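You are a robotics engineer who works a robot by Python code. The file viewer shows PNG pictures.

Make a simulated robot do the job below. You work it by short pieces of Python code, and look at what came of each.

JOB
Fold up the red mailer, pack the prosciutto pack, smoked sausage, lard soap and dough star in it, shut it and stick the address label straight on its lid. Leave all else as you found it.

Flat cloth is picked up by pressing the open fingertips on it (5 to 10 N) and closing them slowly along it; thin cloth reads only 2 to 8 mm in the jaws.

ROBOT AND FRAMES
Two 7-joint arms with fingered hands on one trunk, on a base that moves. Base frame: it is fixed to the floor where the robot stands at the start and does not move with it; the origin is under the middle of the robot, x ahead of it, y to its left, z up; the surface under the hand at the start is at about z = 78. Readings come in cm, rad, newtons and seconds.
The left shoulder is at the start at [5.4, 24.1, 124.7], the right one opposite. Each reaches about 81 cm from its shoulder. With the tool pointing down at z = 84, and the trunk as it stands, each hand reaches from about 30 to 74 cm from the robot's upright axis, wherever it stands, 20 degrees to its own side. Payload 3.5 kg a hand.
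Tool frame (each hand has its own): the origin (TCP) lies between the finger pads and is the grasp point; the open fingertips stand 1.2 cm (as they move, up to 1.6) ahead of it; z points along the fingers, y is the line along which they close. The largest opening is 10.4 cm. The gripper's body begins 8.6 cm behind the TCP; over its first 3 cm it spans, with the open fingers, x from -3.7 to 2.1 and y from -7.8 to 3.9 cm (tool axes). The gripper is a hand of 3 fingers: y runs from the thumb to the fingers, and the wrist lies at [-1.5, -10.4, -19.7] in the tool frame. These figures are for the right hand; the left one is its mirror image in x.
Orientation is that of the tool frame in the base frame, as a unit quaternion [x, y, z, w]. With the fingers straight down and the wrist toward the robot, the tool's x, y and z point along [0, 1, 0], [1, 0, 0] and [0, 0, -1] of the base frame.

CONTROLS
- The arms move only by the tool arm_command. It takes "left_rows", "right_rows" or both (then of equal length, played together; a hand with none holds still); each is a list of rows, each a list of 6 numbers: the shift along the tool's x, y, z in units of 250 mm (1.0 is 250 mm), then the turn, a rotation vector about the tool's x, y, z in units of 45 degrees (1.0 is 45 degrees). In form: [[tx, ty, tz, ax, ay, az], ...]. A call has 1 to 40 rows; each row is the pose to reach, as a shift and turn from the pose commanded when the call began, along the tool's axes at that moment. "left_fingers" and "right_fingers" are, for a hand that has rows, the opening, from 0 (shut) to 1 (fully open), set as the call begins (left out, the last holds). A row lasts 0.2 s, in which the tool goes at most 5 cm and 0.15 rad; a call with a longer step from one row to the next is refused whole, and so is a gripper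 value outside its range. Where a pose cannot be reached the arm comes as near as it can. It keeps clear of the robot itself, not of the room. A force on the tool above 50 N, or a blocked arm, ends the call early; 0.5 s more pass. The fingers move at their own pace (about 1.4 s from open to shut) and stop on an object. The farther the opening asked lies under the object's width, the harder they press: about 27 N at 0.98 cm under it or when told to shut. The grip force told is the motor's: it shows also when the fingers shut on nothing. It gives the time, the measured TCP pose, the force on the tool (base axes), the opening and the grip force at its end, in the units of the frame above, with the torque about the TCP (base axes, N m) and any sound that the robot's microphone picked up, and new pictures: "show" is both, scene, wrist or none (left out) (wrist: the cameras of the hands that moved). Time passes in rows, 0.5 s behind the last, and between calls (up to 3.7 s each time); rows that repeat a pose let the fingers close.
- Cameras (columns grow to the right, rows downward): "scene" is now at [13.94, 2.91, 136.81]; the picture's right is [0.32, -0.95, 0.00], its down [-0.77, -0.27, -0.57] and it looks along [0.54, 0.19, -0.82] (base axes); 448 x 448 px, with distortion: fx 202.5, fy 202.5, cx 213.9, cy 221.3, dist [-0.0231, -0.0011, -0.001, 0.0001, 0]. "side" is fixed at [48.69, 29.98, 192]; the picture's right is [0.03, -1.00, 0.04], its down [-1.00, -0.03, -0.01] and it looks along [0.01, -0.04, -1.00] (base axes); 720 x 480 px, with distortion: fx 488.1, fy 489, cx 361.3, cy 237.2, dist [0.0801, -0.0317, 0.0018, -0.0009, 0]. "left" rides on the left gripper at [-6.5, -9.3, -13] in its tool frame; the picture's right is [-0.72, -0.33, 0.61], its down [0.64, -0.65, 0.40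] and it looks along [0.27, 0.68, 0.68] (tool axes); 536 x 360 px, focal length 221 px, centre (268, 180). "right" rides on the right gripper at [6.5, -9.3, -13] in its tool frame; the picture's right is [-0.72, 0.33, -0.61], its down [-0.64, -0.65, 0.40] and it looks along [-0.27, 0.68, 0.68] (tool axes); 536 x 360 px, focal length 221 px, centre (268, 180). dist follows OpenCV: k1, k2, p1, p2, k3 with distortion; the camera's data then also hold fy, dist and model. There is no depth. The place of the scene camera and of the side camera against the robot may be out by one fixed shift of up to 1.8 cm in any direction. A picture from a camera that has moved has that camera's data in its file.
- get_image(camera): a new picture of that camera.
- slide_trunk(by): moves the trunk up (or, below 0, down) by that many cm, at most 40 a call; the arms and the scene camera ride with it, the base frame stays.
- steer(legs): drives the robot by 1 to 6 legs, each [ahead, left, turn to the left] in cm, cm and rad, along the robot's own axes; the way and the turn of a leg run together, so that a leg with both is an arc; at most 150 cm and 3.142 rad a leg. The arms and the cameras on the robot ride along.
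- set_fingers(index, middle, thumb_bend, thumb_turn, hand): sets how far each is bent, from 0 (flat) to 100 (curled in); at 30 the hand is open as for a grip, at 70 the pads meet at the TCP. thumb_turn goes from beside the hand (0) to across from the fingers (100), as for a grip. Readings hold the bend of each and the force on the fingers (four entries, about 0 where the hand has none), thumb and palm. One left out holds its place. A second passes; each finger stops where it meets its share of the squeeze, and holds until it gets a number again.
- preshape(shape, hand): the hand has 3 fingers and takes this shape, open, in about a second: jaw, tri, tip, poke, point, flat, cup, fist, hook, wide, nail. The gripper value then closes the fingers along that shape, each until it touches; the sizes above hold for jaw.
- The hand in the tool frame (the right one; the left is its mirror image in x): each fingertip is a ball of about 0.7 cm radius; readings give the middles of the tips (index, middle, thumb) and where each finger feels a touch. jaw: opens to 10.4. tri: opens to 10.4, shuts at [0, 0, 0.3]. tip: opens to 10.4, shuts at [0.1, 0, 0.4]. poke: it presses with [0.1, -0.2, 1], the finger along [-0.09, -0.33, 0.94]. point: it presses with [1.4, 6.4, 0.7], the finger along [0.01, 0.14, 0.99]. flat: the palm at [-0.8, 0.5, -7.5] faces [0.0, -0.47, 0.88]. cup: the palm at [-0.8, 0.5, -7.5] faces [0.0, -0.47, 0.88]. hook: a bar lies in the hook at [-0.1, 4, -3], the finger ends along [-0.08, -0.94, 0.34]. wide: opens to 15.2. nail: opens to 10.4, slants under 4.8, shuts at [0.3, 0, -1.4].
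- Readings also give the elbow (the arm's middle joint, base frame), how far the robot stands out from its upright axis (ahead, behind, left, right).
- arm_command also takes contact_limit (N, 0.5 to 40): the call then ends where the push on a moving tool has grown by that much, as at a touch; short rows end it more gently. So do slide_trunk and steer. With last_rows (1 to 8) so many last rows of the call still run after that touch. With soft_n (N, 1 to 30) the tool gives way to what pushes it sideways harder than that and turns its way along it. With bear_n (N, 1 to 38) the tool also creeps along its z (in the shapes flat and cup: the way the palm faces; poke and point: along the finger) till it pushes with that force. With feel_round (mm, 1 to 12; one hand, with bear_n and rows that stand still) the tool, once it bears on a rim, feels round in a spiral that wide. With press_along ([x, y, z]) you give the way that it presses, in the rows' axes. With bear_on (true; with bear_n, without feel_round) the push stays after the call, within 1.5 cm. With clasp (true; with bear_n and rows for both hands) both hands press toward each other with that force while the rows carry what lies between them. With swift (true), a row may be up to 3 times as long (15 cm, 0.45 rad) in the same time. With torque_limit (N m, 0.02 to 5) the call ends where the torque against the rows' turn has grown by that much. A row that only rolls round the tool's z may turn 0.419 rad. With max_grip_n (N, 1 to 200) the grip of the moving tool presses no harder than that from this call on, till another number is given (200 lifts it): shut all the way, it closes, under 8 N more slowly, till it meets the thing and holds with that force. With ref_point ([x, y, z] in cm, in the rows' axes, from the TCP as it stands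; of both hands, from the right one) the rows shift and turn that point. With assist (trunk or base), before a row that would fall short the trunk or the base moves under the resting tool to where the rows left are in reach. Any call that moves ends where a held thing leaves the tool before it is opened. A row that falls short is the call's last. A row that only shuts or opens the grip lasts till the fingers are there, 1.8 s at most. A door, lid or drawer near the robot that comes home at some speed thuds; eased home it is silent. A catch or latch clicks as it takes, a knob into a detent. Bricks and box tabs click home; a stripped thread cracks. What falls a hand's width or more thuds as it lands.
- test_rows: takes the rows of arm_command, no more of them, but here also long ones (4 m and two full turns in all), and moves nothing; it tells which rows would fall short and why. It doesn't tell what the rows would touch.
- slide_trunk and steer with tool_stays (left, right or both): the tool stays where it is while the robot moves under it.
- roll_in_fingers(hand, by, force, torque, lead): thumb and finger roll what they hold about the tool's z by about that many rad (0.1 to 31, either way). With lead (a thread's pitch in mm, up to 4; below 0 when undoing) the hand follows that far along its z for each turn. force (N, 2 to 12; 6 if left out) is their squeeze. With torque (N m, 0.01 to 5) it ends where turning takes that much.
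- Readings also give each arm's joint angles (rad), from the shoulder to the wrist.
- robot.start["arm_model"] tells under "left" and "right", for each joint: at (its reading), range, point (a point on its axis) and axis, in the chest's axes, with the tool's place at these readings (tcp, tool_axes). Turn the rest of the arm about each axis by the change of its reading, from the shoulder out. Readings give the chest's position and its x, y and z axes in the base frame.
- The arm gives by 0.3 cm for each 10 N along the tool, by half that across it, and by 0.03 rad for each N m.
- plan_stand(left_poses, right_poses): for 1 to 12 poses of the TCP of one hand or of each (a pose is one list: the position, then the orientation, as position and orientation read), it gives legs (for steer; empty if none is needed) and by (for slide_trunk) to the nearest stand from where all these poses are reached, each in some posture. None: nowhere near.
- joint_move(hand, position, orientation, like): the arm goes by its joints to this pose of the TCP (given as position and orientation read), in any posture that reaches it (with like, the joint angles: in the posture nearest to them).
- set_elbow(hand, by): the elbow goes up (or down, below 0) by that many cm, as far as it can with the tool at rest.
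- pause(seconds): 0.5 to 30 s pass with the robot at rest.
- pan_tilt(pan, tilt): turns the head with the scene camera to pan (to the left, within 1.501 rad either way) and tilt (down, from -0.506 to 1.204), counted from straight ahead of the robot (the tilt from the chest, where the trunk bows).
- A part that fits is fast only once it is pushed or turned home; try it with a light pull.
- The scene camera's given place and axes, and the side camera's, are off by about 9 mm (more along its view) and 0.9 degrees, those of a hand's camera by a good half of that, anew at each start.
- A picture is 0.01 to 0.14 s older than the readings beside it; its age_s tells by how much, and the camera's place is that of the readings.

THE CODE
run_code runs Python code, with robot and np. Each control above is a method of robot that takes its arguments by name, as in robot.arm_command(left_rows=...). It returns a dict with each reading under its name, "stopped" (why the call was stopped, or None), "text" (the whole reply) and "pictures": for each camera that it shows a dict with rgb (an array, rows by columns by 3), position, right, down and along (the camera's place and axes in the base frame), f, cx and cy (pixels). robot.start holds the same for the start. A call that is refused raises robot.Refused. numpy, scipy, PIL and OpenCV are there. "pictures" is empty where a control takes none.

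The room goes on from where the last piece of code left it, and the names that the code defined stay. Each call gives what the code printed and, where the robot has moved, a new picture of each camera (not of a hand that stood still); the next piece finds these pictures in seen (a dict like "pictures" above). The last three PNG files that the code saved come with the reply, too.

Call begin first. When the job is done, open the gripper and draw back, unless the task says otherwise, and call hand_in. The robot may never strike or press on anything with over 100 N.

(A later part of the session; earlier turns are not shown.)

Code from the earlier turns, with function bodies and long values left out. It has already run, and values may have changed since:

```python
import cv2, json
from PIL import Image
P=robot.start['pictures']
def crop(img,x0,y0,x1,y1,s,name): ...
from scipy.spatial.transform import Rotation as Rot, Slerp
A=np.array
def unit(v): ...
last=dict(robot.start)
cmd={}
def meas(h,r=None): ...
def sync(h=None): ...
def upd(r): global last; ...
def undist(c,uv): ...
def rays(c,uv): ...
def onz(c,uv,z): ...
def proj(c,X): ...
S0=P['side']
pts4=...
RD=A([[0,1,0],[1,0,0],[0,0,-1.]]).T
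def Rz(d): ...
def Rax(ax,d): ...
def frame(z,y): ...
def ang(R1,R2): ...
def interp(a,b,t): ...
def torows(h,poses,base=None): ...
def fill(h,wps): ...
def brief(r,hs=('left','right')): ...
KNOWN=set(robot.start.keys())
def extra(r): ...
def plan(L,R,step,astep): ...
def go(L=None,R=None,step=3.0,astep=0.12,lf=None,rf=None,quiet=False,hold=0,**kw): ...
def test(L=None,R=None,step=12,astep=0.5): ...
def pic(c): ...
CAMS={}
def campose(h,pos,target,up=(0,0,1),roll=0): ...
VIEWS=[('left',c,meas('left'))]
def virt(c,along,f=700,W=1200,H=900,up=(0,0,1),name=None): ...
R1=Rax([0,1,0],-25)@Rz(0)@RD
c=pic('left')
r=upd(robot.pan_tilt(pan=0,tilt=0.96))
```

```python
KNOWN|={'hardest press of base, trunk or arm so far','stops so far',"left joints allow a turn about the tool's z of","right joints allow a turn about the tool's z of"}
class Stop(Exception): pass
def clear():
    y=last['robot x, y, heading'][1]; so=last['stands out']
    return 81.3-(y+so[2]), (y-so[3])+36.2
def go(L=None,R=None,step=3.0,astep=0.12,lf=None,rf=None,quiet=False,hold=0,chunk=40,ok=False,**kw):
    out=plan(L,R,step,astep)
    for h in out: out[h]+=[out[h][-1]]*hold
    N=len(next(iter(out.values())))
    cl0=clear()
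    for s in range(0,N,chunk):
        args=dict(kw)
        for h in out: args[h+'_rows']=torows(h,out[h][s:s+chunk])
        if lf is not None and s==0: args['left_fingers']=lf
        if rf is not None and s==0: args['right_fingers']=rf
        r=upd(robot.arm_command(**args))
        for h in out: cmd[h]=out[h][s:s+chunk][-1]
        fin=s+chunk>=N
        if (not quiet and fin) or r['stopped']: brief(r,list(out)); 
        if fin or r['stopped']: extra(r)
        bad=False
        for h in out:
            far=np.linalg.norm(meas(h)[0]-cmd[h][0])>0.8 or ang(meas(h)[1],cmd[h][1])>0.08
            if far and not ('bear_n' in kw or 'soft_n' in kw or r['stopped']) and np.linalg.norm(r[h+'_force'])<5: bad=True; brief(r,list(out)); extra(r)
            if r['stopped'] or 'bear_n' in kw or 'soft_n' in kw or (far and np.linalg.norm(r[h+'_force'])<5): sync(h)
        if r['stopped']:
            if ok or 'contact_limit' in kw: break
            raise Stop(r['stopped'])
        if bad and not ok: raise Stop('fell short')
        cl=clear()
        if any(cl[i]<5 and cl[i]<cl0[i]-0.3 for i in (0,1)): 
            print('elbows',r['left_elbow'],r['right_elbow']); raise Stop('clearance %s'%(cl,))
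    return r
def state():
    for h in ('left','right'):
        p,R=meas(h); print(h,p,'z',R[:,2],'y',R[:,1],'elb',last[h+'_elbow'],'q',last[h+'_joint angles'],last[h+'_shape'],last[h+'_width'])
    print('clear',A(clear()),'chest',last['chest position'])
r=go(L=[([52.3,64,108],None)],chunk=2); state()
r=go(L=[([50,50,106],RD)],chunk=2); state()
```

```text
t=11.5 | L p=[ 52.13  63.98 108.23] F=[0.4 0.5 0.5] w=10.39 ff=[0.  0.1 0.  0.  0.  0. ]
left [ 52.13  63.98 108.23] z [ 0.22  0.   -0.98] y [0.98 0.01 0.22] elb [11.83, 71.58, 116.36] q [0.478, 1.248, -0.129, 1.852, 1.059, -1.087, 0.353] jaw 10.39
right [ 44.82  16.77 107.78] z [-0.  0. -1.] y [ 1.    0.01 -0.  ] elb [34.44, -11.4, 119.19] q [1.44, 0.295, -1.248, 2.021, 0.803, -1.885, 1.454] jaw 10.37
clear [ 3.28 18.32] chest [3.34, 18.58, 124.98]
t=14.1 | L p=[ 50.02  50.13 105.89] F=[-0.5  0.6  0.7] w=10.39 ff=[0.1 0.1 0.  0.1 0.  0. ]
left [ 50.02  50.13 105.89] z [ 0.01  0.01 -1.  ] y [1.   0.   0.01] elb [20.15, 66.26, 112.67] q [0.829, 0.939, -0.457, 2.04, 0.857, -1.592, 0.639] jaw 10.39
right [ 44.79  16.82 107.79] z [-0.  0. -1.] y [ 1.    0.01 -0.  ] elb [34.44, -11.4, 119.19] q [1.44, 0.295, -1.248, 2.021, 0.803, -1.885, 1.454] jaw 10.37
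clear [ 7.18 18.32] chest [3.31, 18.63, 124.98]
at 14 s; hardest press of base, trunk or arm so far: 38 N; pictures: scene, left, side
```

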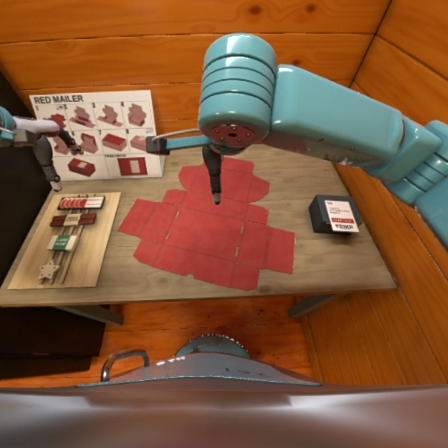

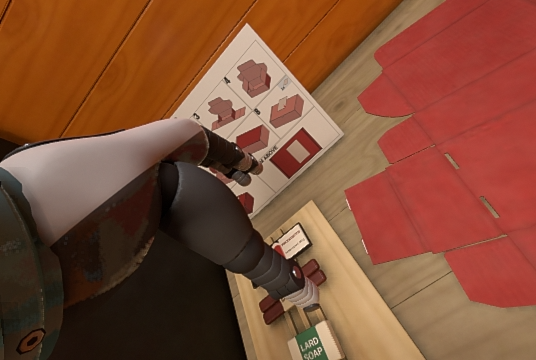

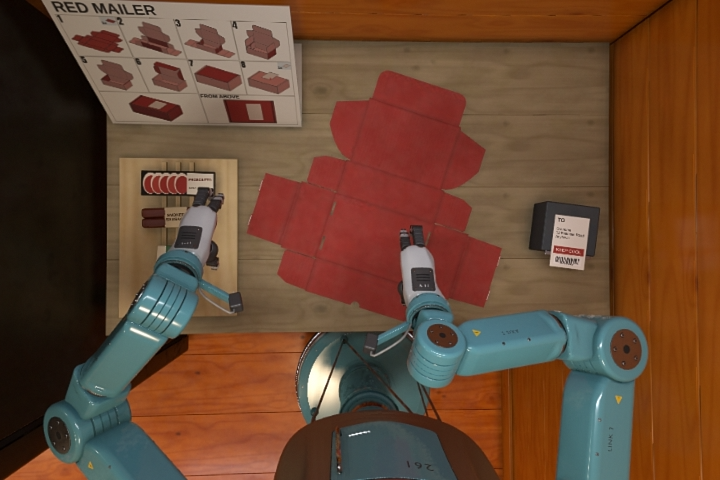

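```python
r=upd(robot.steer(legs=[[0,3.5,0]])); sync(); print(r['robot x, y, heading'],r['stopped'])
VIEWS=[]
def snap(hs=('left','right')):
    for h in hs: VIEWS.append((h,pic(h)))
snap()
r=go(L=[([50,46,98],Rz(-25)@RD)],R=[([47,8,100],Rz(25)@RD)],chunk=3); state(); snap()
r=go(L=[([45,40,92],Rz(-10)@RD)],R=[([42,5,92],Rz(10)@RD)],chunk=3); state(); snap()
r=go(L=[([58,42,95],Rz(-50)@RD)],R=[([55,2,95],Rz(50)@RD)],chunk=3); state(); snap()
```

```text
[0.03, 22.2, 0.007] None
t=17.3 | L p=[50.09 45.85 97.86] F=[ 0.   0.3 -0.1] w=10.39 ff=[0.  0.1 0.  0.  0.  0.1] | R p=[46.9   7.86 99.98] F=[0.1 0.8 0. ] w=10.37 ff=[0.  0.  0.  0.1 0.  0. ]
left [50.09 45.85 97.86] z [ 0.  0. -1.] y [ 0.91 -0.42 -0.  ] elb [19.71, 67.33, 108.75] q [0.728, 0.834, -0.583, 1.963, 0.897, -1.319, 0.286] jaw 10.39
right [46.9   7.86 99.98] z [-0. -0. -1.] y [ 0.91  0.43 -0.  ] elb [25.85, -22.92, 117.23] q [1.281, 0.859, -1.299, 2.122, 0.878, -1.229, 0.838] jaw 10.37
clear [5.98 6.62] chest [3.36, 22.16, 124.98]
t=19.0 | L p=[45.   39.91 92.09] F=[ 0.8  0.2 -0.5] w=10.39 ff=[0.1 0.  0.1 0.  0.1 0.1] | R p=[41.73  4.82 91.75] F=[ 0.1  0.6 -0.7] w=10.37 ff=[0.  0.  0.  0.  0.1 0. ] ERR 0.41/0.003
left [45.   39.91 92.09] z [-0.  0. -1.] y [ 0.99 -0.17 -0.  ] elb [18.0, 64.08, 103.82] q [0.545, 0.695, -0.705, 2.161, 0.433, -1.454, 0.735] jaw 10.39
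right [41.73  4.82 91.75] z [ 0. -0. -1.] y [0.98 0.18 0.  ] elb [21.75, -24.56, 113.04] q [1.021, 0.935, -1.368, 2.271, 0.476, -1.299, 1.21] jaw 10.37
clear [9.68 5.22] chest [3.38, 22.15, 124.98]
elbows [21.63, 64.0, 106.91] [23.01, -24.9, 116.18]
Traceback (most recent call last):
  File "code7", line 9, in <module>
    r=go(L=[([58,42,95],Rz(-50)@RD)],R=[([55,2,95],Rz(50)@RD)],chunk=3); state(); snap()
  File "code6", line 33, in go
    print('elbows',r['left_elbow'],r['right_elbow']); raise Stop('clearance %s'%(cl,))
                                                      ^^^^^^^^^^^^^^^^^^^^^^^^^^^^^^^^
Stop: clearance (9.379999999999995, 4.520000000000003)
at 20 s; hardest press of base, trunk or arm so far: 38 N; pictures: scene, right, left, side
```

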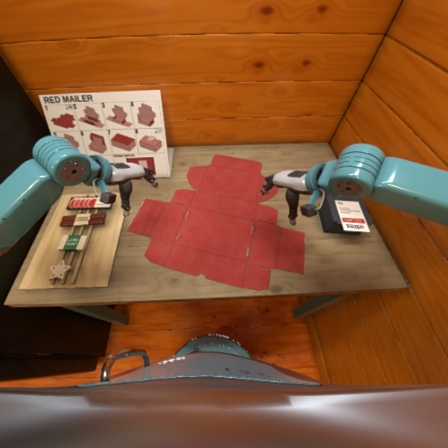

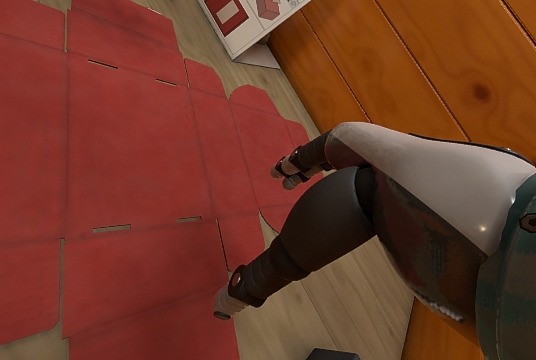

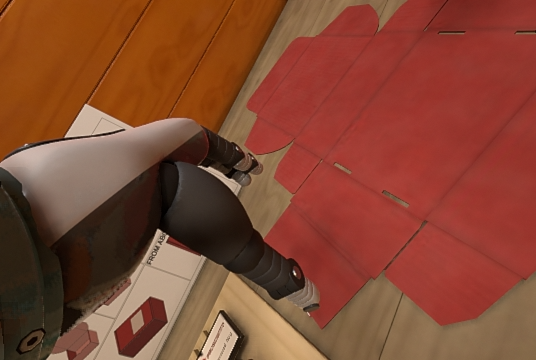

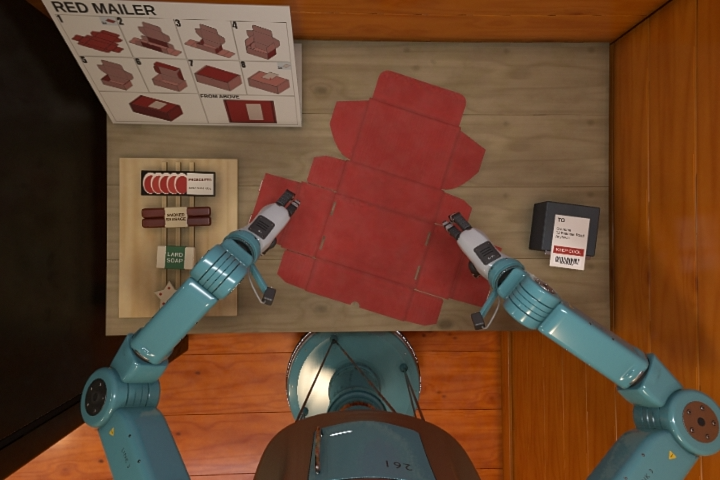

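```python
snap()
def elbow(h,by):
    r=upd(robot.set_elbow(hand=h,by=by)); extra(r); print(h,'elbow',r[h+'_elbow'],A(clear()),r['stopped']); return r
elbow('right',-10); elbow('left',-4); sync(); state()
r=go(L=[([58,42,95],Rz(-50)@RD)],R=[([55,2,95],Rz(50)@RD)],chunk=3); state(); snap()
```

```text
right elbow [19.95, -21.84, 106.98] [9.38 7.02] None
left elbow [20.56, 60.08, 102.75] [13.68  7.02] None
left [51.57 41.01 93.44] z [-0.01  0.   -1.  ] y [ 0.87 -0.5  -0.01] elb [20.56, 60.08, 102.75] q [0.611, 0.524, -0.454, 1.84, 0.703, -1.393, 0.061] jaw 10.39
right [48.46  3.49 93.45] z [-0.  0. -1.] y [ 0.87  0.5  -0.  ] elb [20.29, -21.86, 106.58] q [0.689, 0.77, -0.712, 1.981, 0.798, -1.237, 0.314] jaw 10.37
clear [13.68  7.02] chest [3.33, 22.08, 124.95]
t=23.6 | L p=[58.1  41.86 95.16] F=[ 0.  -0.4  1.4] w=10.39 ff=[0.  0.  0.  0.  0.  0.1] | R p=[55.12  1.83 95.15] F=[ 0.3 -0.6 -0.1] w=10.37 ff=[0.  0.1 0.  0.1 0.  0.1]
left [58.1  41.86 95.16] z [ 0. -0. -1.] y [ 0.64 -0.77  0.  ] elb [26.83, 58.76, 107.15] q [0.883, 0.468, -0.492, 1.382, 1.025, -1.353, -0.496] jaw 10.39
right [55.12  1.83 95.15] z [ 0.  0. -1.] y [0.64 0.77 0.  ] elb [24.92, -19.5, 109.55] q [0.918, 0.681, -0.737, 1.548, 1.196, -1.204, -0.337] jaw 10.37
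clear [15.38  9.12] chest [3.29, 22.07, 124.95]
at 24 s; hardest press of base, trunk or arm so far: 38 N; pictures: scene, right, left, side
```

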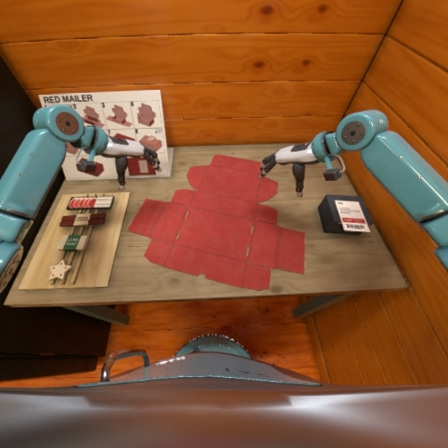

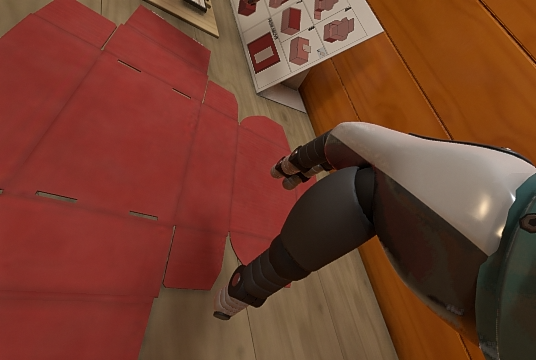

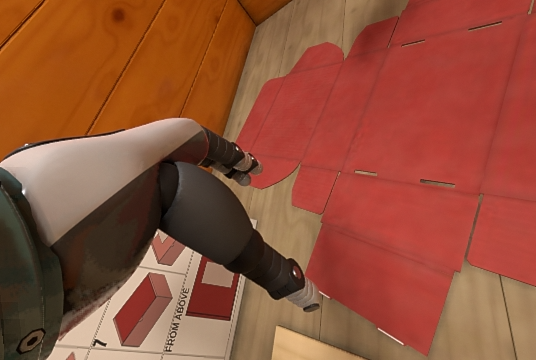

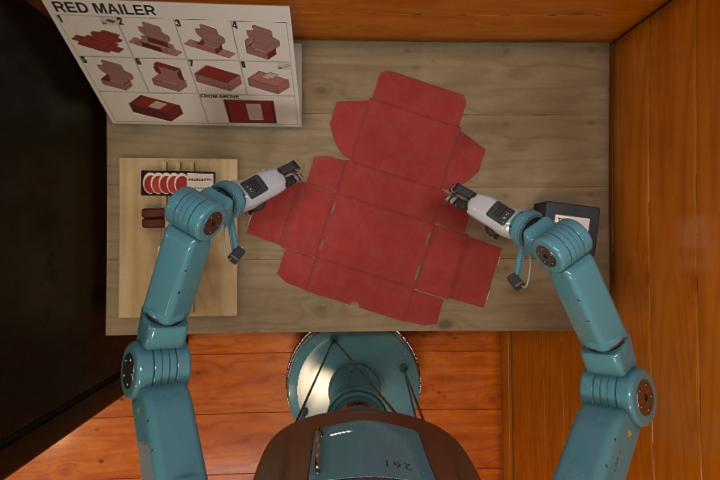

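```python
r=go(L=[([62,38,88],Rz(-85)@RD)],R=[([58,4,88],Rz(85)@RD)],chunk=3); snap()
r=go(L=[([50,40,88],Rz(-45)@Rax([0,1,0],-25)@RD)],R=[([46,4,88],Rz(45)@Rax([0,1,0],-25)@RD)],chunk=3); snap()
r=go(L=[([52,40,100],Rz(-25)@Rax([0,1,0],12)@RD)],R=[([50,4,100],Rz(25)@Rax([0,1,0],12)@RD)],chunk=3); state(); snap()
VIEWS.append(('scene',pic('scene'))); VIEWS.append(('side',pic('side')))
print(len(VIEWS))
```

```text
t=26.4 | L p=[61.55 38.36 88.9 ] F=[-1.2 -1.   0.4] w=10.39 ff=[0.  0.  0.1 0.  0.  0. ] ERR 1.07/0.060 | R p=[58.    3.98 88.13] F=[0.8 0.5 0.4] w=10.37 ff=[0.  0.  0.  0.1 0.1 0. ]
   > left hand out of reach, approached as far as the arm can: row 3 (row 3: the arm is stretched; short by 1.0 cm and 0.052 rad)
t=26.4 | L p=[61.55 38.36 88.9 ] F=[-1.2 -1.   0.4] w=10.39 ff=[0.  0.  0.1 0.  0.  0. ] ERR 1.07/0.060 | R p=[58.    3.98 88.13] F=[0.8 0.5 0.4] w=10.37 ff=[0.  0.  0.  0.1 0.1 0. ]
   > left hand out of reach, approached as far as the arm can: row 3 (row 3: the arm is stretched; short by 1.0 cm and 0.052 rad)
Traceback (most recent call last):
  File "code9", line 2, in <module>
    r=go(L=[([62,38,88],Rz(-85)@RD)],R=[([58,4,88],Rz(85)@RD)],chunk=3); snap()
  File "code6", line 30, in go
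    if bad and not ok: raise Stop('fell short')
                       ^^^^^^^^^^^^^^^^^^^^^^^^
Stop: fell short
at 26 s; hardest press of base, trunk or arm so far: 38 N; pictures: scene, right, left, side
```

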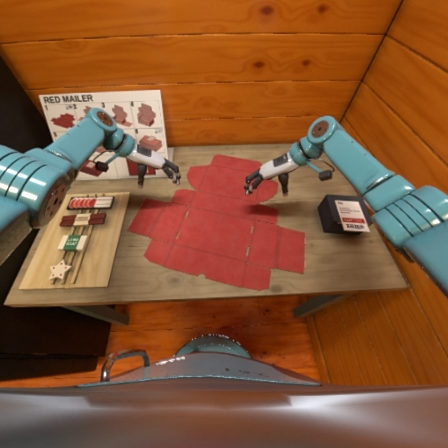

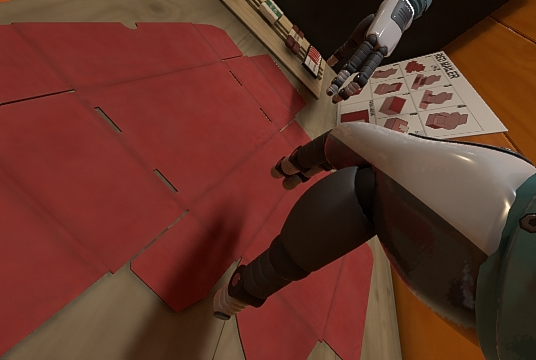

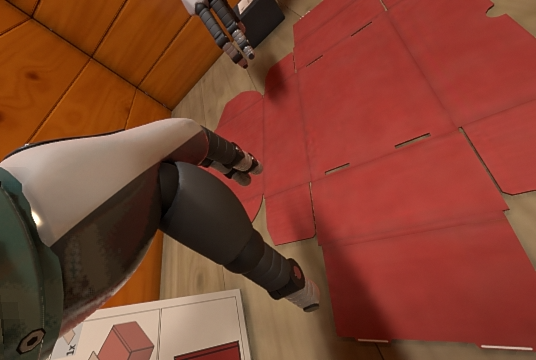

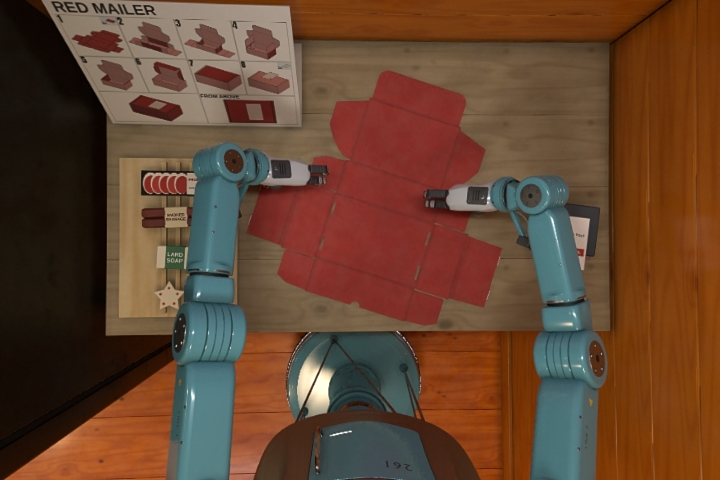

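```python
snap()
r=go(L=[([50,40,90],Rz(-45)@Rax([0,1,0],-20)@RD)],R=[([46,4,90],Rz(45)@Rax([0,1,0],-20)@RD)],chunk=3); snap()
r=go(L=[([52,40,100],Rz(-25)@Rax([0,1,0],12)@RD)],R=[([50,4,100],Rz(25)@Rax([0,1,0],12)@RD)],chunk=3); state(); snap()
VIEWS.append(('scene',pic('scene'))); VIEWS.append(('side',pic('side')))
print(len(VIEWS))
def redness(im):
    f=im.astype(np.float32)+1
    return (f[...,0]-f[...,1])/(f[...,0]+f[...,1]), (f[...,1]-f[...,2])/(f[...,0]+f[...,1])
def redmask(im):
    a,b=redness(im); return (a>0.3)&(b<0.09)&(im[...,0]>45)
ims=[]
for h,c in VIEWS[:16]:
    im=c['rgb'].copy(); m=redmask(im); im[m]=(0,255,0); ims.append(cv2.resize(im,(357,240)))
Image.fromarray(np.vstack([np.hstack(ims[i*4:i*4+4]) for i in range(4)])).save('a.png')
```

```text
t=29.5 | L p=[49.93 40.05 89.96] F=[0.1 0.1 0.5] w=10.39 ff=[0.1 0.  0.  0.  0.  0. ] | R p=[45.98  3.92 89.97] F=[0.  0.5 0.3] w=10.37 ff=[0.  0.  0.  0.1 0.1 0. ]
elbows [12.98, 60.45, 99.53] [11.7, -23.95, 104.81]
Traceback (most recent call last):
  File "code10", line 3, in <module>
    r=go(L=[([50,40,90],Rz(-45)@Rax([0,1,0],-20)@RD)],R=[([46,4,90],Rz(45)@Rax([0,1,0],-20)@RD)],chunk=3); snap()
  File "code6", line 33, in go
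    print('elbows',r['left_elbow'],r['right_elbow']); raise Stop('clearance %s'%(cl,))
                                                      ^^^^^^^^^^^^^^^^^^^^^^^^^^^^^^^^
Stop: clearance (13.179999999999993, 4.719999999999999)
at 30 s; hardest press of base, trunk or arm so far: 38 N; pictures: scene, right, left, side
```

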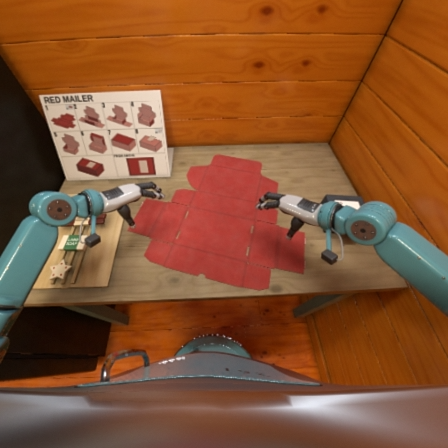

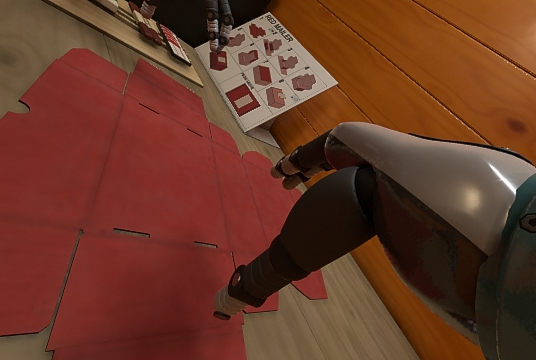

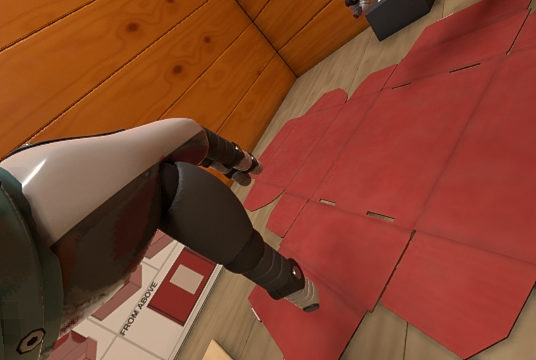

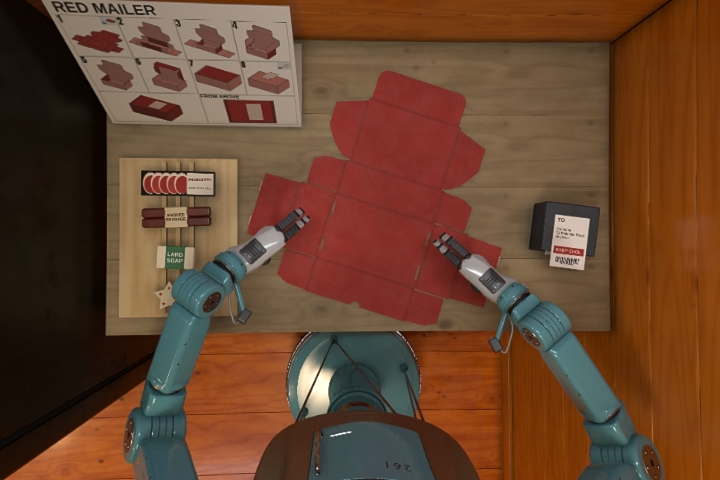

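```python
def go(L=None,R=None,step=3.0,astep=0.12,lf=None,rf=None,quiet=False,hold=0,chunk=40,ok=False,auto=False,**kw):
    out=plan(L,R,step,astep)
    for h in out: out[h]+=[out[h][-1]]*hold
    N=len(next(iter(out.values())))
    for s in range(0,N,chunk):
        cl0=clear()
        args=dict(kw)
        for h in out: args[h+'_rows']=torows(h,out[h][s:s+chunk])
        if lf is not None and s==0: args['left_fingers']=lf
        if rf is not None and s==0: args['right_fingers']=rf
        r=upd(robot.arm_command(**args))
        for h in out: cmd[h]=out[h][s:s+chunk][-1]
        fin=s+chunk>=N
        bad=False; far={}
        for h in out:
            far[h]=np.linalg.norm(meas(h)[0]-cmd[h][0])>0.8 or ang(meas(h)[1],cmd[h][1])>0.08
            if far[h] and not ('bear_n' in kw or 'soft_n' in kw or r['stopped']) and np.linalg.norm(r[h+'_force'])<5: bad=True
        if (not quiet and fin) or r['stopped'] or bad: brief(r,list(out))
        extra(r)
        for h in out:
            if r['stopped'] or 'bear_n' in kw or 'soft_n' in kw or (far[h] and np.linalg.norm(r[h+'_force'])<5): sync(h)
        if r['stopped']:
            if ok or 'contact_limit' in kw: break
            raise Stop(r['stopped'])
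        if bad and not ok: raise Stop('fell short')
        cl=clear()
        for i,h in enumerate(('left','right')):
            if auto and cl[i]<5.5 and h in out: elbow(h,-4)
        cl=clear()
        if any(cl[i]<3 and cl[i]<cl0[i]-0.3 for i in (0,1)): 
            print('elbows',r['left_elbow'],r['right_elbow']); raise Stop('clearance %s'%(cl,))
    return r
def free(L=None,R=None,**kw):
    kw.setdefault('chunk',3); kw.setdefault('auto',True)
    return go(L=L,R=R,**kw)
snap()
elbow('right',-3)
r=free(L=[([52,40,100],Rz(-25)@Rax([0,1,0],12)@RD)],R=[([50,4,100],Rz(25)@Rax([0,1,0],12)@RD)]); state(); snap()
VIEWS.append(('scene',pic('scene'))); VIEWS.append(('side',pic('side')))
print(len(VIEWS))
def redness(im):
    f=im.astype(np.float32)+1
    return (f[...,0]-f[...,1])/(f[...,0]+f[...,1]), (f[...,1]-f[...,2])/(f[...,0]+f[...,1])
def redmask(im):
    a,b=redness(im); return (a>0.3)&(b<0.09)&(im[...,0]>45)
ims=[]
for h,c in VIEWS[:16]:
    im=c['rgb'].copy(); m=redmask(im); im[m]=(0,255,0); ims.append(cv2.resize(im,(357,240)))
Image.fromarray(np.vstack([np.hstack(ims[i*4:i*4+4]) for i in range(4)])).save('a.png')
```

```text
right elbow [10.49, -21.75, 102.22] [13.18  7.12] None
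t=32.5 | L p=[ 52.    40.02 100.02] F=[ 0.4 -0.1 -1.1] w=10.39 ff=[0.1 0.  0.  0.  0.1 0. ] | R p=[ 49.87   4.01 100.2 ] F=[-0.5  0.9 -0.4] w=10.37 ff=[0.1 0.1 0.  0.  0.  0. ]
left [ 52.    40.02 100.02] z [-0.19  0.09 -0.98] y [ 0.89 -0.41 -0.21] elb [27.04, 56.35, 106.22] q [0.873, 0.386, -0.469, 1.737, 0.688, -1.796, 0.164] jaw 10.39
right [ 49.87   4.01 100.2 ] z [-0.18 -0.09 -0.98] y [ 0.89  0.41 -0.2 ] elb [26.22, -15.04, 107.19] q [0.878, 0.499, -0.564, 1.843, 0.785, -1.754, 0.284] jaw 10.37
clear [17.78 13.82] chest [3.37, 21.97, 124.86]
18
at 32 s; hardest press of base, trunk or arm so far: 38 N; pictures: scene, right, left, side, a.png
```

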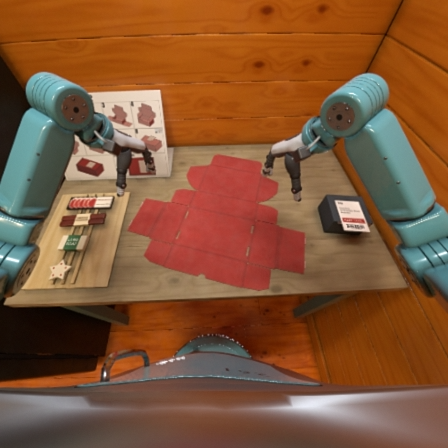

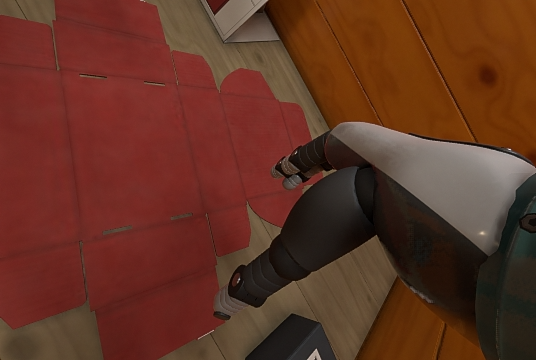

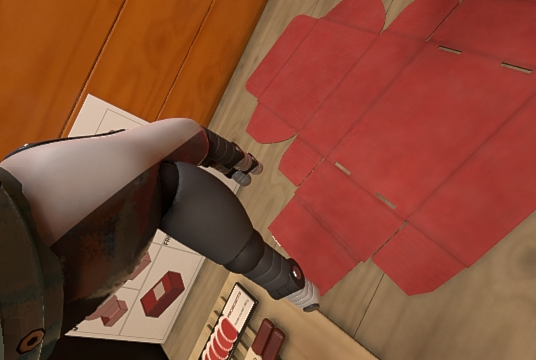

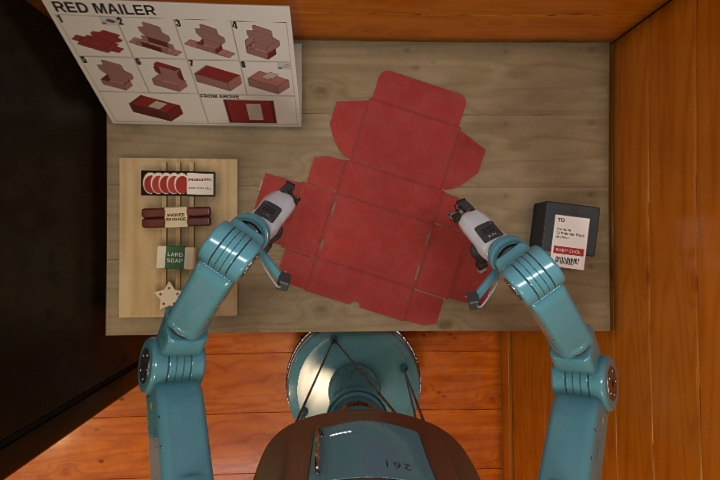

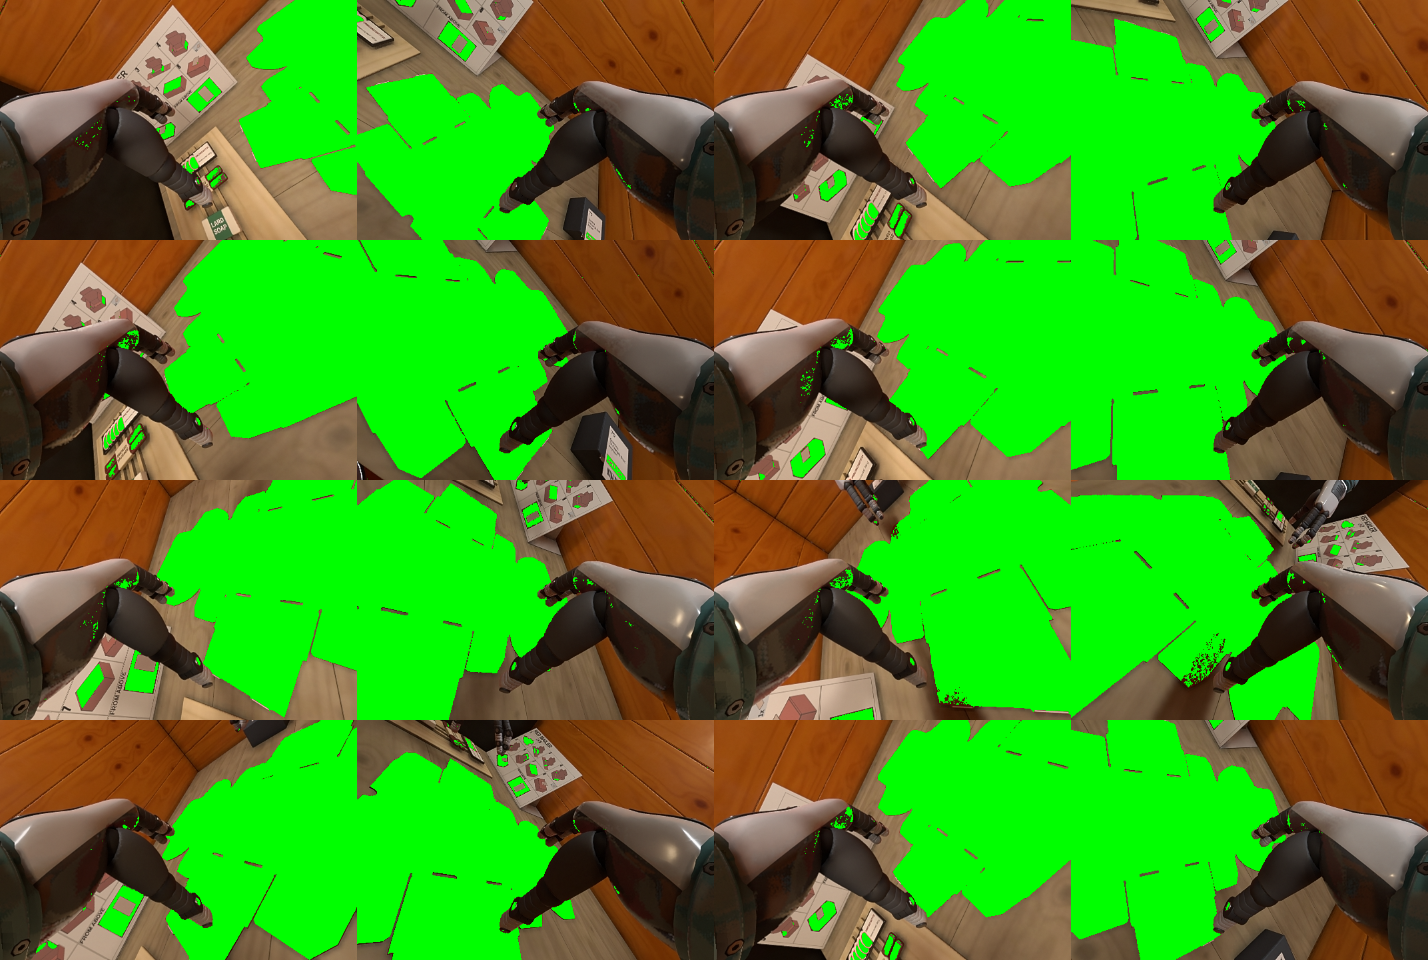

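```python
from scipy import ndimage as ndi
from scipy.optimize import least_squares
def corr(c,x):
    Rc=np.c_[c['right'],c['down'],c['along']]
    d=dict(c); d['position']=A(c['position'])+Rc@x[:3]
    Rn=Rc@Rot.from_rotvec(np.radians(x[3:6])).as_matrix()
    d['right'],d['down'],d['along']=Rn.T
    return d
US=4
def softmask(im):
    big=cv2.resize(im,None,fx=US,fy=US,interpolation=cv2.INTER_CUBIC)
    a,b=redness(cv2.GaussianBlur(big,(0,0),1.5))
    return ((a>0.3)&(b<0.09)&(big[...,0]>30))
m=softmask(P['side']['rgb'])|softmask(VIEWS[-1][1]['rgb'])
lab,n=ndi.label(m); m=lab==lab[240*US,380*US]
sdf=(ndi.distance_transform_edt(~m)-ndi.distance_transform_edt(m))/US
sdf=ndi.gaussian_filter(sdf,2)
HM={}
hm=np.zeros((360,536),np.uint8)
cv2.fillPoly(hm,[A([[0,150],[190,108],[275,150],[270,195],[250,200],[270,240],[330,290],[330,325],[290,320],[160,240],[100,310],[60,360],[0,360]])],1)
HM['left']=hm; HM['right']=hm[:,::-1]
EP=[]
for h,c in VIEWS[:-1]:
    mm=softmask(c['rgb'])
    cs,_=cv2.findContours(mm.astype(np.uint8),cv2.RETR_LIST,cv2.CHAIN_APPROX_NONE)
    p=np.vstack([k[:,0] for k in cs if len(k)>60])[::12]
    p=(p+.5)/US-.5
    H,W=c['rgb'].shape[:2]
    k=(p[:,0]>3)&(p[:,1]>3)&(p[:,0]<W-4)&(p[:,1]<H-4); p=p[k]
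    if h in HM: p=p[HM[h][p[:,1].astype(int),p[:,0].astype(int)]==0]
    X=onz(c,p,78.2); k=(X[:,1]<54)&(X[:,1]>-8)&(X[:,0]>25)&(X[:,0]<93)&~((X[:,0]>72)&(X[:,1]>38))&(rays(c,p)[:,2]<0)
    EP.append((h,c,p[k]))
IDX={'left':0,'right':6,'scene':12,'side':18}
def res(x,prior=True):
    out=[]; s=corr(S0,x[18:24])
    for h,c,p in EP:
        X=onz(corr(c,x[IDX[h]:IDX[h]+6]),p,x[24]); uv=proj(s,X)
        d=ndi.map_coordinates(sdf,[(uv[:,1]+.5)*US-.5,(uv[:,0]+.5)*US-.5],order=1,mode='nearest')*0.233
        out.append(d-x[25])
    if not prior: return out
    out.append(x[:24]*np.tile([.1,.1,.1,.1,.1,.1],4)*0.5)
    return np.concatenate(out)
x=np.zeros(26); x[24]=78.2
for fs in (1.0,0.3,0.1):
    s=least_squares(res,x,loss='cauchy',f_scale=fs,diff_step=None,x_scale=1.0,jac='3-point'); x=s.x
    print(fs,x[:24].reshape(4,6),x[24:])
print([round(float(np.median(np.abs(d))),3) for d in res(x,False)])
CAL={h:x[IDX[h]:IDX[h]+6].copy() for h in IDX}; ZB=x[24]
```

```text
1.0 [[ 0.13  0.63 -0.37  0.18  0.61  0.56]
 [-0.18  0.58 -0.42  0.36  0.29  0.66]
 [ 0.97  0.33 -0.02 -1.23  0.48  1.03]
 [ 2.44  0.93 -1.52  0.45 -0.34  0.62]] [78.04 -0.15]
0.3 [[-0.06  0.53 -0.28  0.16  0.66  0.46]
 [-0.01  0.31 -0.3   0.31  0.29  0.48]
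 [ 1.01 -0.08  0.   -1.36  0.44  0.89]
 [ 1.84  0.13 -1.05  0.16 -0.03  0.45]] [78.23 -0.05]
0.1 [[-0.13  0.49 -0.33  0.1   0.61  0.39]
 [ 0.13  0.22 -0.31  0.34  0.23  0.38]
 [ 1.05 -0.22 -0.09 -1.38  0.39  0.78]
 [ 1.46 -0.1  -1.07  0.08  0.15  0.33]] [78.33 -0.02]
[0.065, 0.064, 0.085, 0.11, 0.116, 0.07, 0.113, 0.067, 0.083, 0.119, 0.121, 0.231, 0.114, 0.125, 0.064, 0.047, 0.042]
at 32 s; hardest press of base, trunk or arm so far: 38 N; pictures: none, as the robot has not moved
```

```python
for i in range(2):
    s=least_squares(res,x,loss='cauchy',f_scale=0.1,x_scale='jac',jac='3-point',ftol=1e-12,xtol=1e-12,max_nfev=60); x=s.x
    print(s.cost,x[:24].reshape(4,6),x[24:])
CAL={h:x[IDX[h]:IDX[h]+6].copy() for h in IDX}; ZB=x[24]
def cp(h,c=None):
    c=c or pic(h); d=corr(c,CAL[h]); d['name']=h; return d
sc=cp('side',S0)
q={k:onz(sc,((u+.5)/4-.5+230,(v+.5)/4-.5+50),ZB)[0] for k,(u,v) in pts4.items()}
C0=(q['bBL']+q['bBR']+q['bFR']+q['bFL'])/4
d=q['bBL']-q['bBR']+q['bFL']-q['bFR']; th0=np.degrees(np.arctan2(-d[0],d[1])); print(C0,th0)
def ortho(c,C,th,ur,vr,s,z=None):
    # box frame: u = to the back (like base x), v = to the left (like base y); picture: up=u, left=v
    uu=np.arange(ur[1],ur[0],-1/s); vv=np.arange(vr[1],vr[0],-1/s)
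    V,U=np.meshgrid(vv,uu); Rm=Rz(th)
    X=A([C[0],C[1],ZB if z is None else z])+U[...,None]*Rm[:,0]+V[...,None]*Rm[:,1]
    uv=proj(c,X.reshape(-1,3)).reshape(*U.shape,2).astype(np.float32)
    im=cv2.remap(c['rgb'],uv[...,0],uv[...,1],cv2.INTER_CUBIC)
    dist=np.linalg.norm(X-c['position'],axis=2); front=(X-c['position'])@c['along']>0
    ok=cv2.remap((1-HM[c['name']]) if c.get('name') in HM else np.ones(c['rgb'].shape[:2],np.uint8),uv[...,0],uv[...,1],cv2.INTER_NEAREST)*front
    im[~front]=0
    return im,ok/dist**6
def grid(im,ur,vr,s,d=5):
    im=im.copy()
    for u in np.arange(np.ceil(ur[0]/d)*d,ur[1],d):
        y=int(round((ur[1]-u)*s)); cv2.line(im,(0,y),(14,y),(255,255,0),1); cv2.putText(im,'%g'%u,(16,y+4),0,0.45,(255,255,0),1)
    for v in np.arange(np.ceil(vr[0]/d)*d,vr[1],d):
        y=int(round((vr[1]-v)*s)); cv2.line(im,(y,0),(y,14),(255,255,0),1); cv2.putText(im,'%g'%v,(y-8,28),0,0.45,(255,255,0),1)
    return im
acc=0;ws=0
for h,c in VIEWS[:16]:
    im,w=ortho(cp(h,c),C0,th0,(-20,42),(-32,32),20); acc=acc+im*w[...,None]; ws=ws+w
Image.fromarray(grid((acc/(ws[...,None]+1e-20)).astype(np.uint8),(-20,42),(-32,32),20)).save('a.png')
im,w=ortho(sc,C0,th0,(-20,42),(-32,32),20); Image.fromarray(grid(im,(-20,42),(-32,32),20)).save('b.png')
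```

```text
34.769040968705966 [[-0.13  0.49 -0.33  0.1   0.61  0.39]
 [ 0.14  0.22 -0.31  0.34  0.23  0.38]
 [ 1.05 -0.22 -0.09 -1.38  0.39  0.78]
 [ 1.46 -0.1  -1.07  0.08  0.15  0.33]] [78.33 -0.02]
34.76904096870401 [[-0.13  0.49 -0.33  0.1   0.61  0.39]
 [ 0.14  0.22 -0.31  0.34  0.23  0.38]
 [ 1.05 -0.22 -0.09 -1.38  0.39  0.78]
 [ 1.46 -0.1  -1.07  0.08  0.15  0.33]] [78.33 -0.02]
[49.39 20.16 78.33] -15.73907796236489
at 32 s; hardest press of base, trunk or arm so far: 38 N; pictures: a.png, b.png
```

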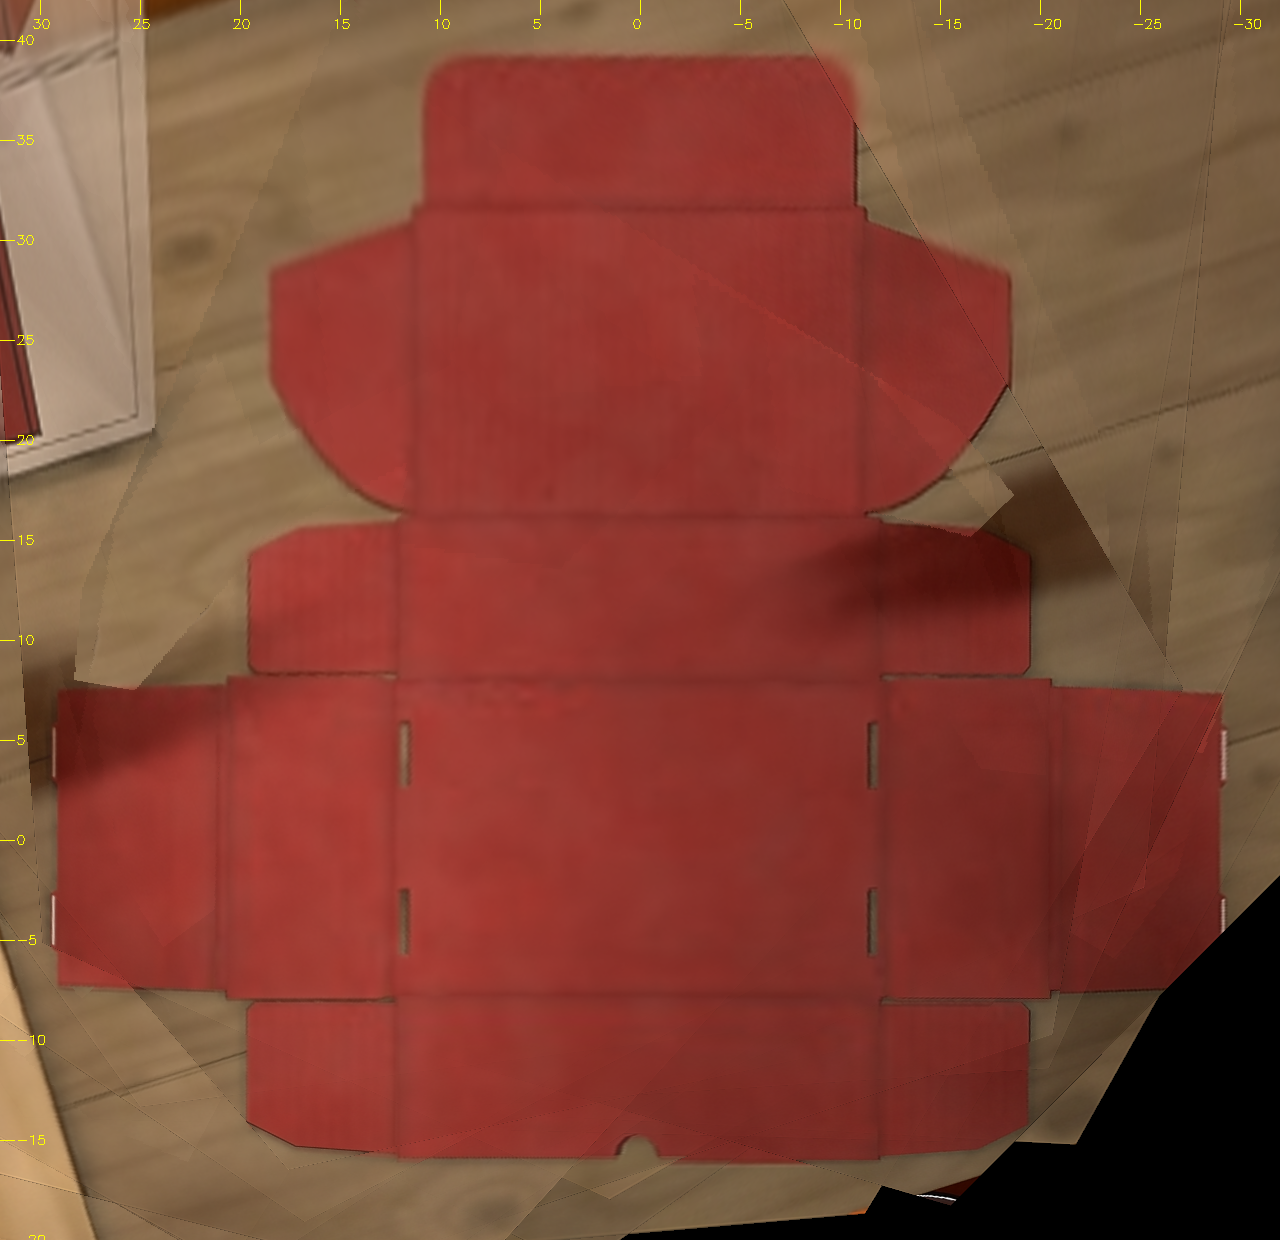

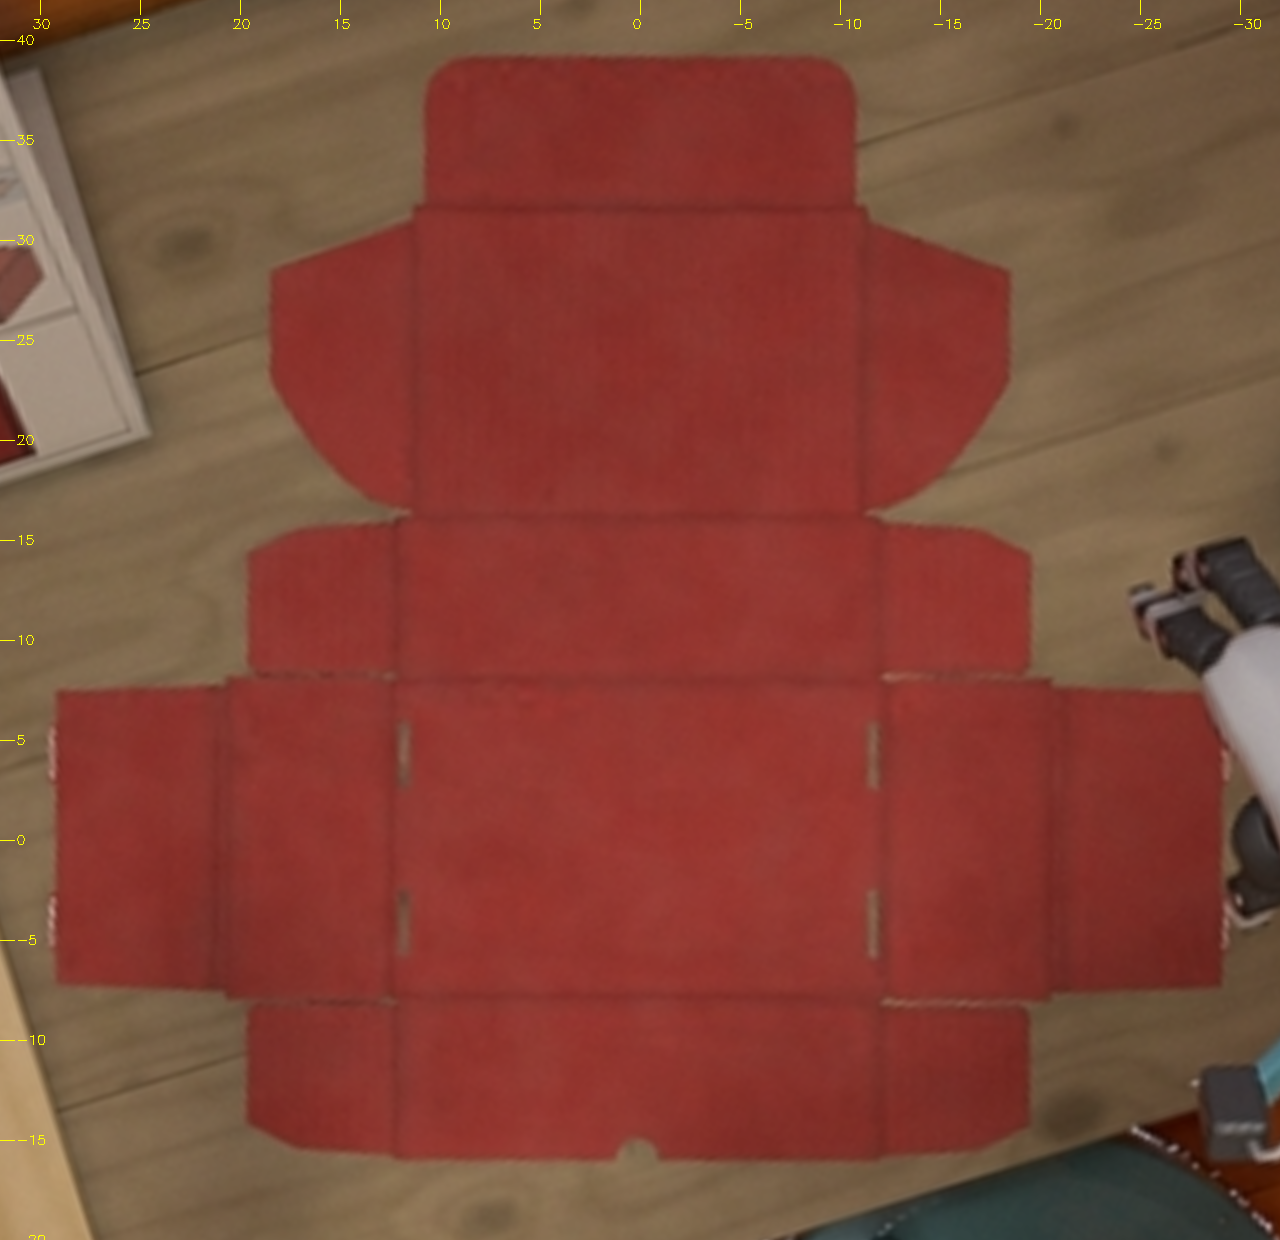

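```python
C0=C0+Rz(th0)@A([0.1,0.05,0])
def shape(h,s):
    r=upd(robot.preshape(shape=s,hand=h)); extra(r); print(h,s,'bend',r[h+'_bend'],'tips',r[h+'_fingertips'],'w',r[h+'_width']); return r
def fing(h,v,n=6,**kw):
    r=go(**{('L' if h=='left' else 'R'):[(None,None)],('lf' if h=='left' else 'rf'):v},hold=n,quiet=True,**kw)
    print(h,v,'bend',r[h+'_bend'],'tips',r[h+'_fingertips'],'w',r[h+'_width'],'g',r[h+'_gripper_force'],'F',r[h+'_force'],'ff',r[h+'_finger forces']); return r
free(L=[([50,38,92],Rz(-45)@Rax([0,1,0],-15)@RD)],R=[([48,20,95],Rz(15)@RD)]); state()
shape('right','nail')
ims=[]
for v in (0.6,0.4,0.2,0.0):
    fing('right',v)
    c=cp('left'); ims.append(virt(c,meas('right')[0]+A([0,0,3])-c['position'],f=700,W=600,H=500))
Image.fromarray(np.vstack([np.hstack(ims[:2]),np.hstack(ims[2:])])).save('a.png')
```

```text
t=34.8 | L p=[49.91 37.96 91.92] F=[ 0.2  0.3 -0.6] w=10.39 ff=[0.1 0.  0.1 0.  0.  0. ] | R p=[48.13 19.84 95.05] F=[-0.1  0.3  0.8] w=10.37 ff=[0.  0.  0.  0.  0.  0.1]
left [49.91 37.96 91.92] z [ 0.18 -0.17 -0.97] y [ 0.68 -0.68  0.25] elb [15.84, 60.48, 100.09] q [0.391, 0.518, -0.326, 1.892, 0.897, -1.096, -0.326] jaw 10.39
right [48.13 19.84 95.05] z [ 0. -0. -1.] y [0.97 0.26 0.  ] elb [25.79, -5.93, 102.57] q [0.777, 0.204, -0.876, 1.885, 0.267, -1.635, 0.712] jaw 10.37
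clear [13.69 23.91] chest [3.52, 21.97, 125.0]
right nail bend [31.0, 90.0, 30.0, 97.0] tips [[-0.02, 5.87, 0.07], [-0.84, -0.31, -4.21], [-0.02, -5.83, 0.23]] w 9.79
   > left_mean force: [0.0, 0.11, -0.02]
   > right_mean force: [0.0, 0.1, 0.0]
right 0.6 bend [49.0, 93.0, 38.0, 100.0] tips [[0.04, 3.79, -0.36], [-0.87, -0.41, -4.67], [0.01, -3.92, -0.45]] w 6.25 g 0.1 F [0.6, 0.3, 0.7] ff [0.1, 0.0, 0.0, 0.1, 0.0, 0.0]
   > left_mean force: [0.05, -0.01, -0.11]
   > right_mean force: [-0.16, 0.1, 0.18]
right 0.4 bend [64.0, 93.0, 41.0, 100.0] tips [[0.14, 2.76, -1.41], [-0.87, -0.41, -4.67], [0.08, -2.83, -1.44]] w 4.13 g 0.0 F [-0.1, 0.7, 0.3] ff [0.0, 0.0, 0.0, 0.0, 0.0, 0.1]
   > left_mean force: [0.17, -0.03, 0.13]
   > right_mean force: [-0.19, -0.08, 0.07]
right 0.2 bend [72.0, 93.0, 50.0, 100.0] tips [[0.38, 1.79, -1.39], [-0.87, -0.41, -4.67], [0.21, -1.81, -1.52]] w 2.08 g 0.1 F [0.4, 0.8, -0.2] ff [0.0, 0.0, 0.0, 0.0, 0.1, 0.0]
   > left_mean force: [0.08, -0.03, -0.04]
   > right_mean force: [0.04, 0.12, 0.05]
right 0.0 bend [77.0, 100.0, 51.0, 100.0] tips [[0.38, 0.28, -1.4], [-0.83, -0.36, -5.81], [0.22, -0.64, -1.51]] w 0.01 g 26.6 F [-0.4, 0.9, 0.4] ff [0.1, 0.1, 0.1, 0.1, 0.1, 0.0]
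at 46 s; hardest press of base, trunk or arm so far: 38 N; pictures: scene, right, left, side, a.png
```

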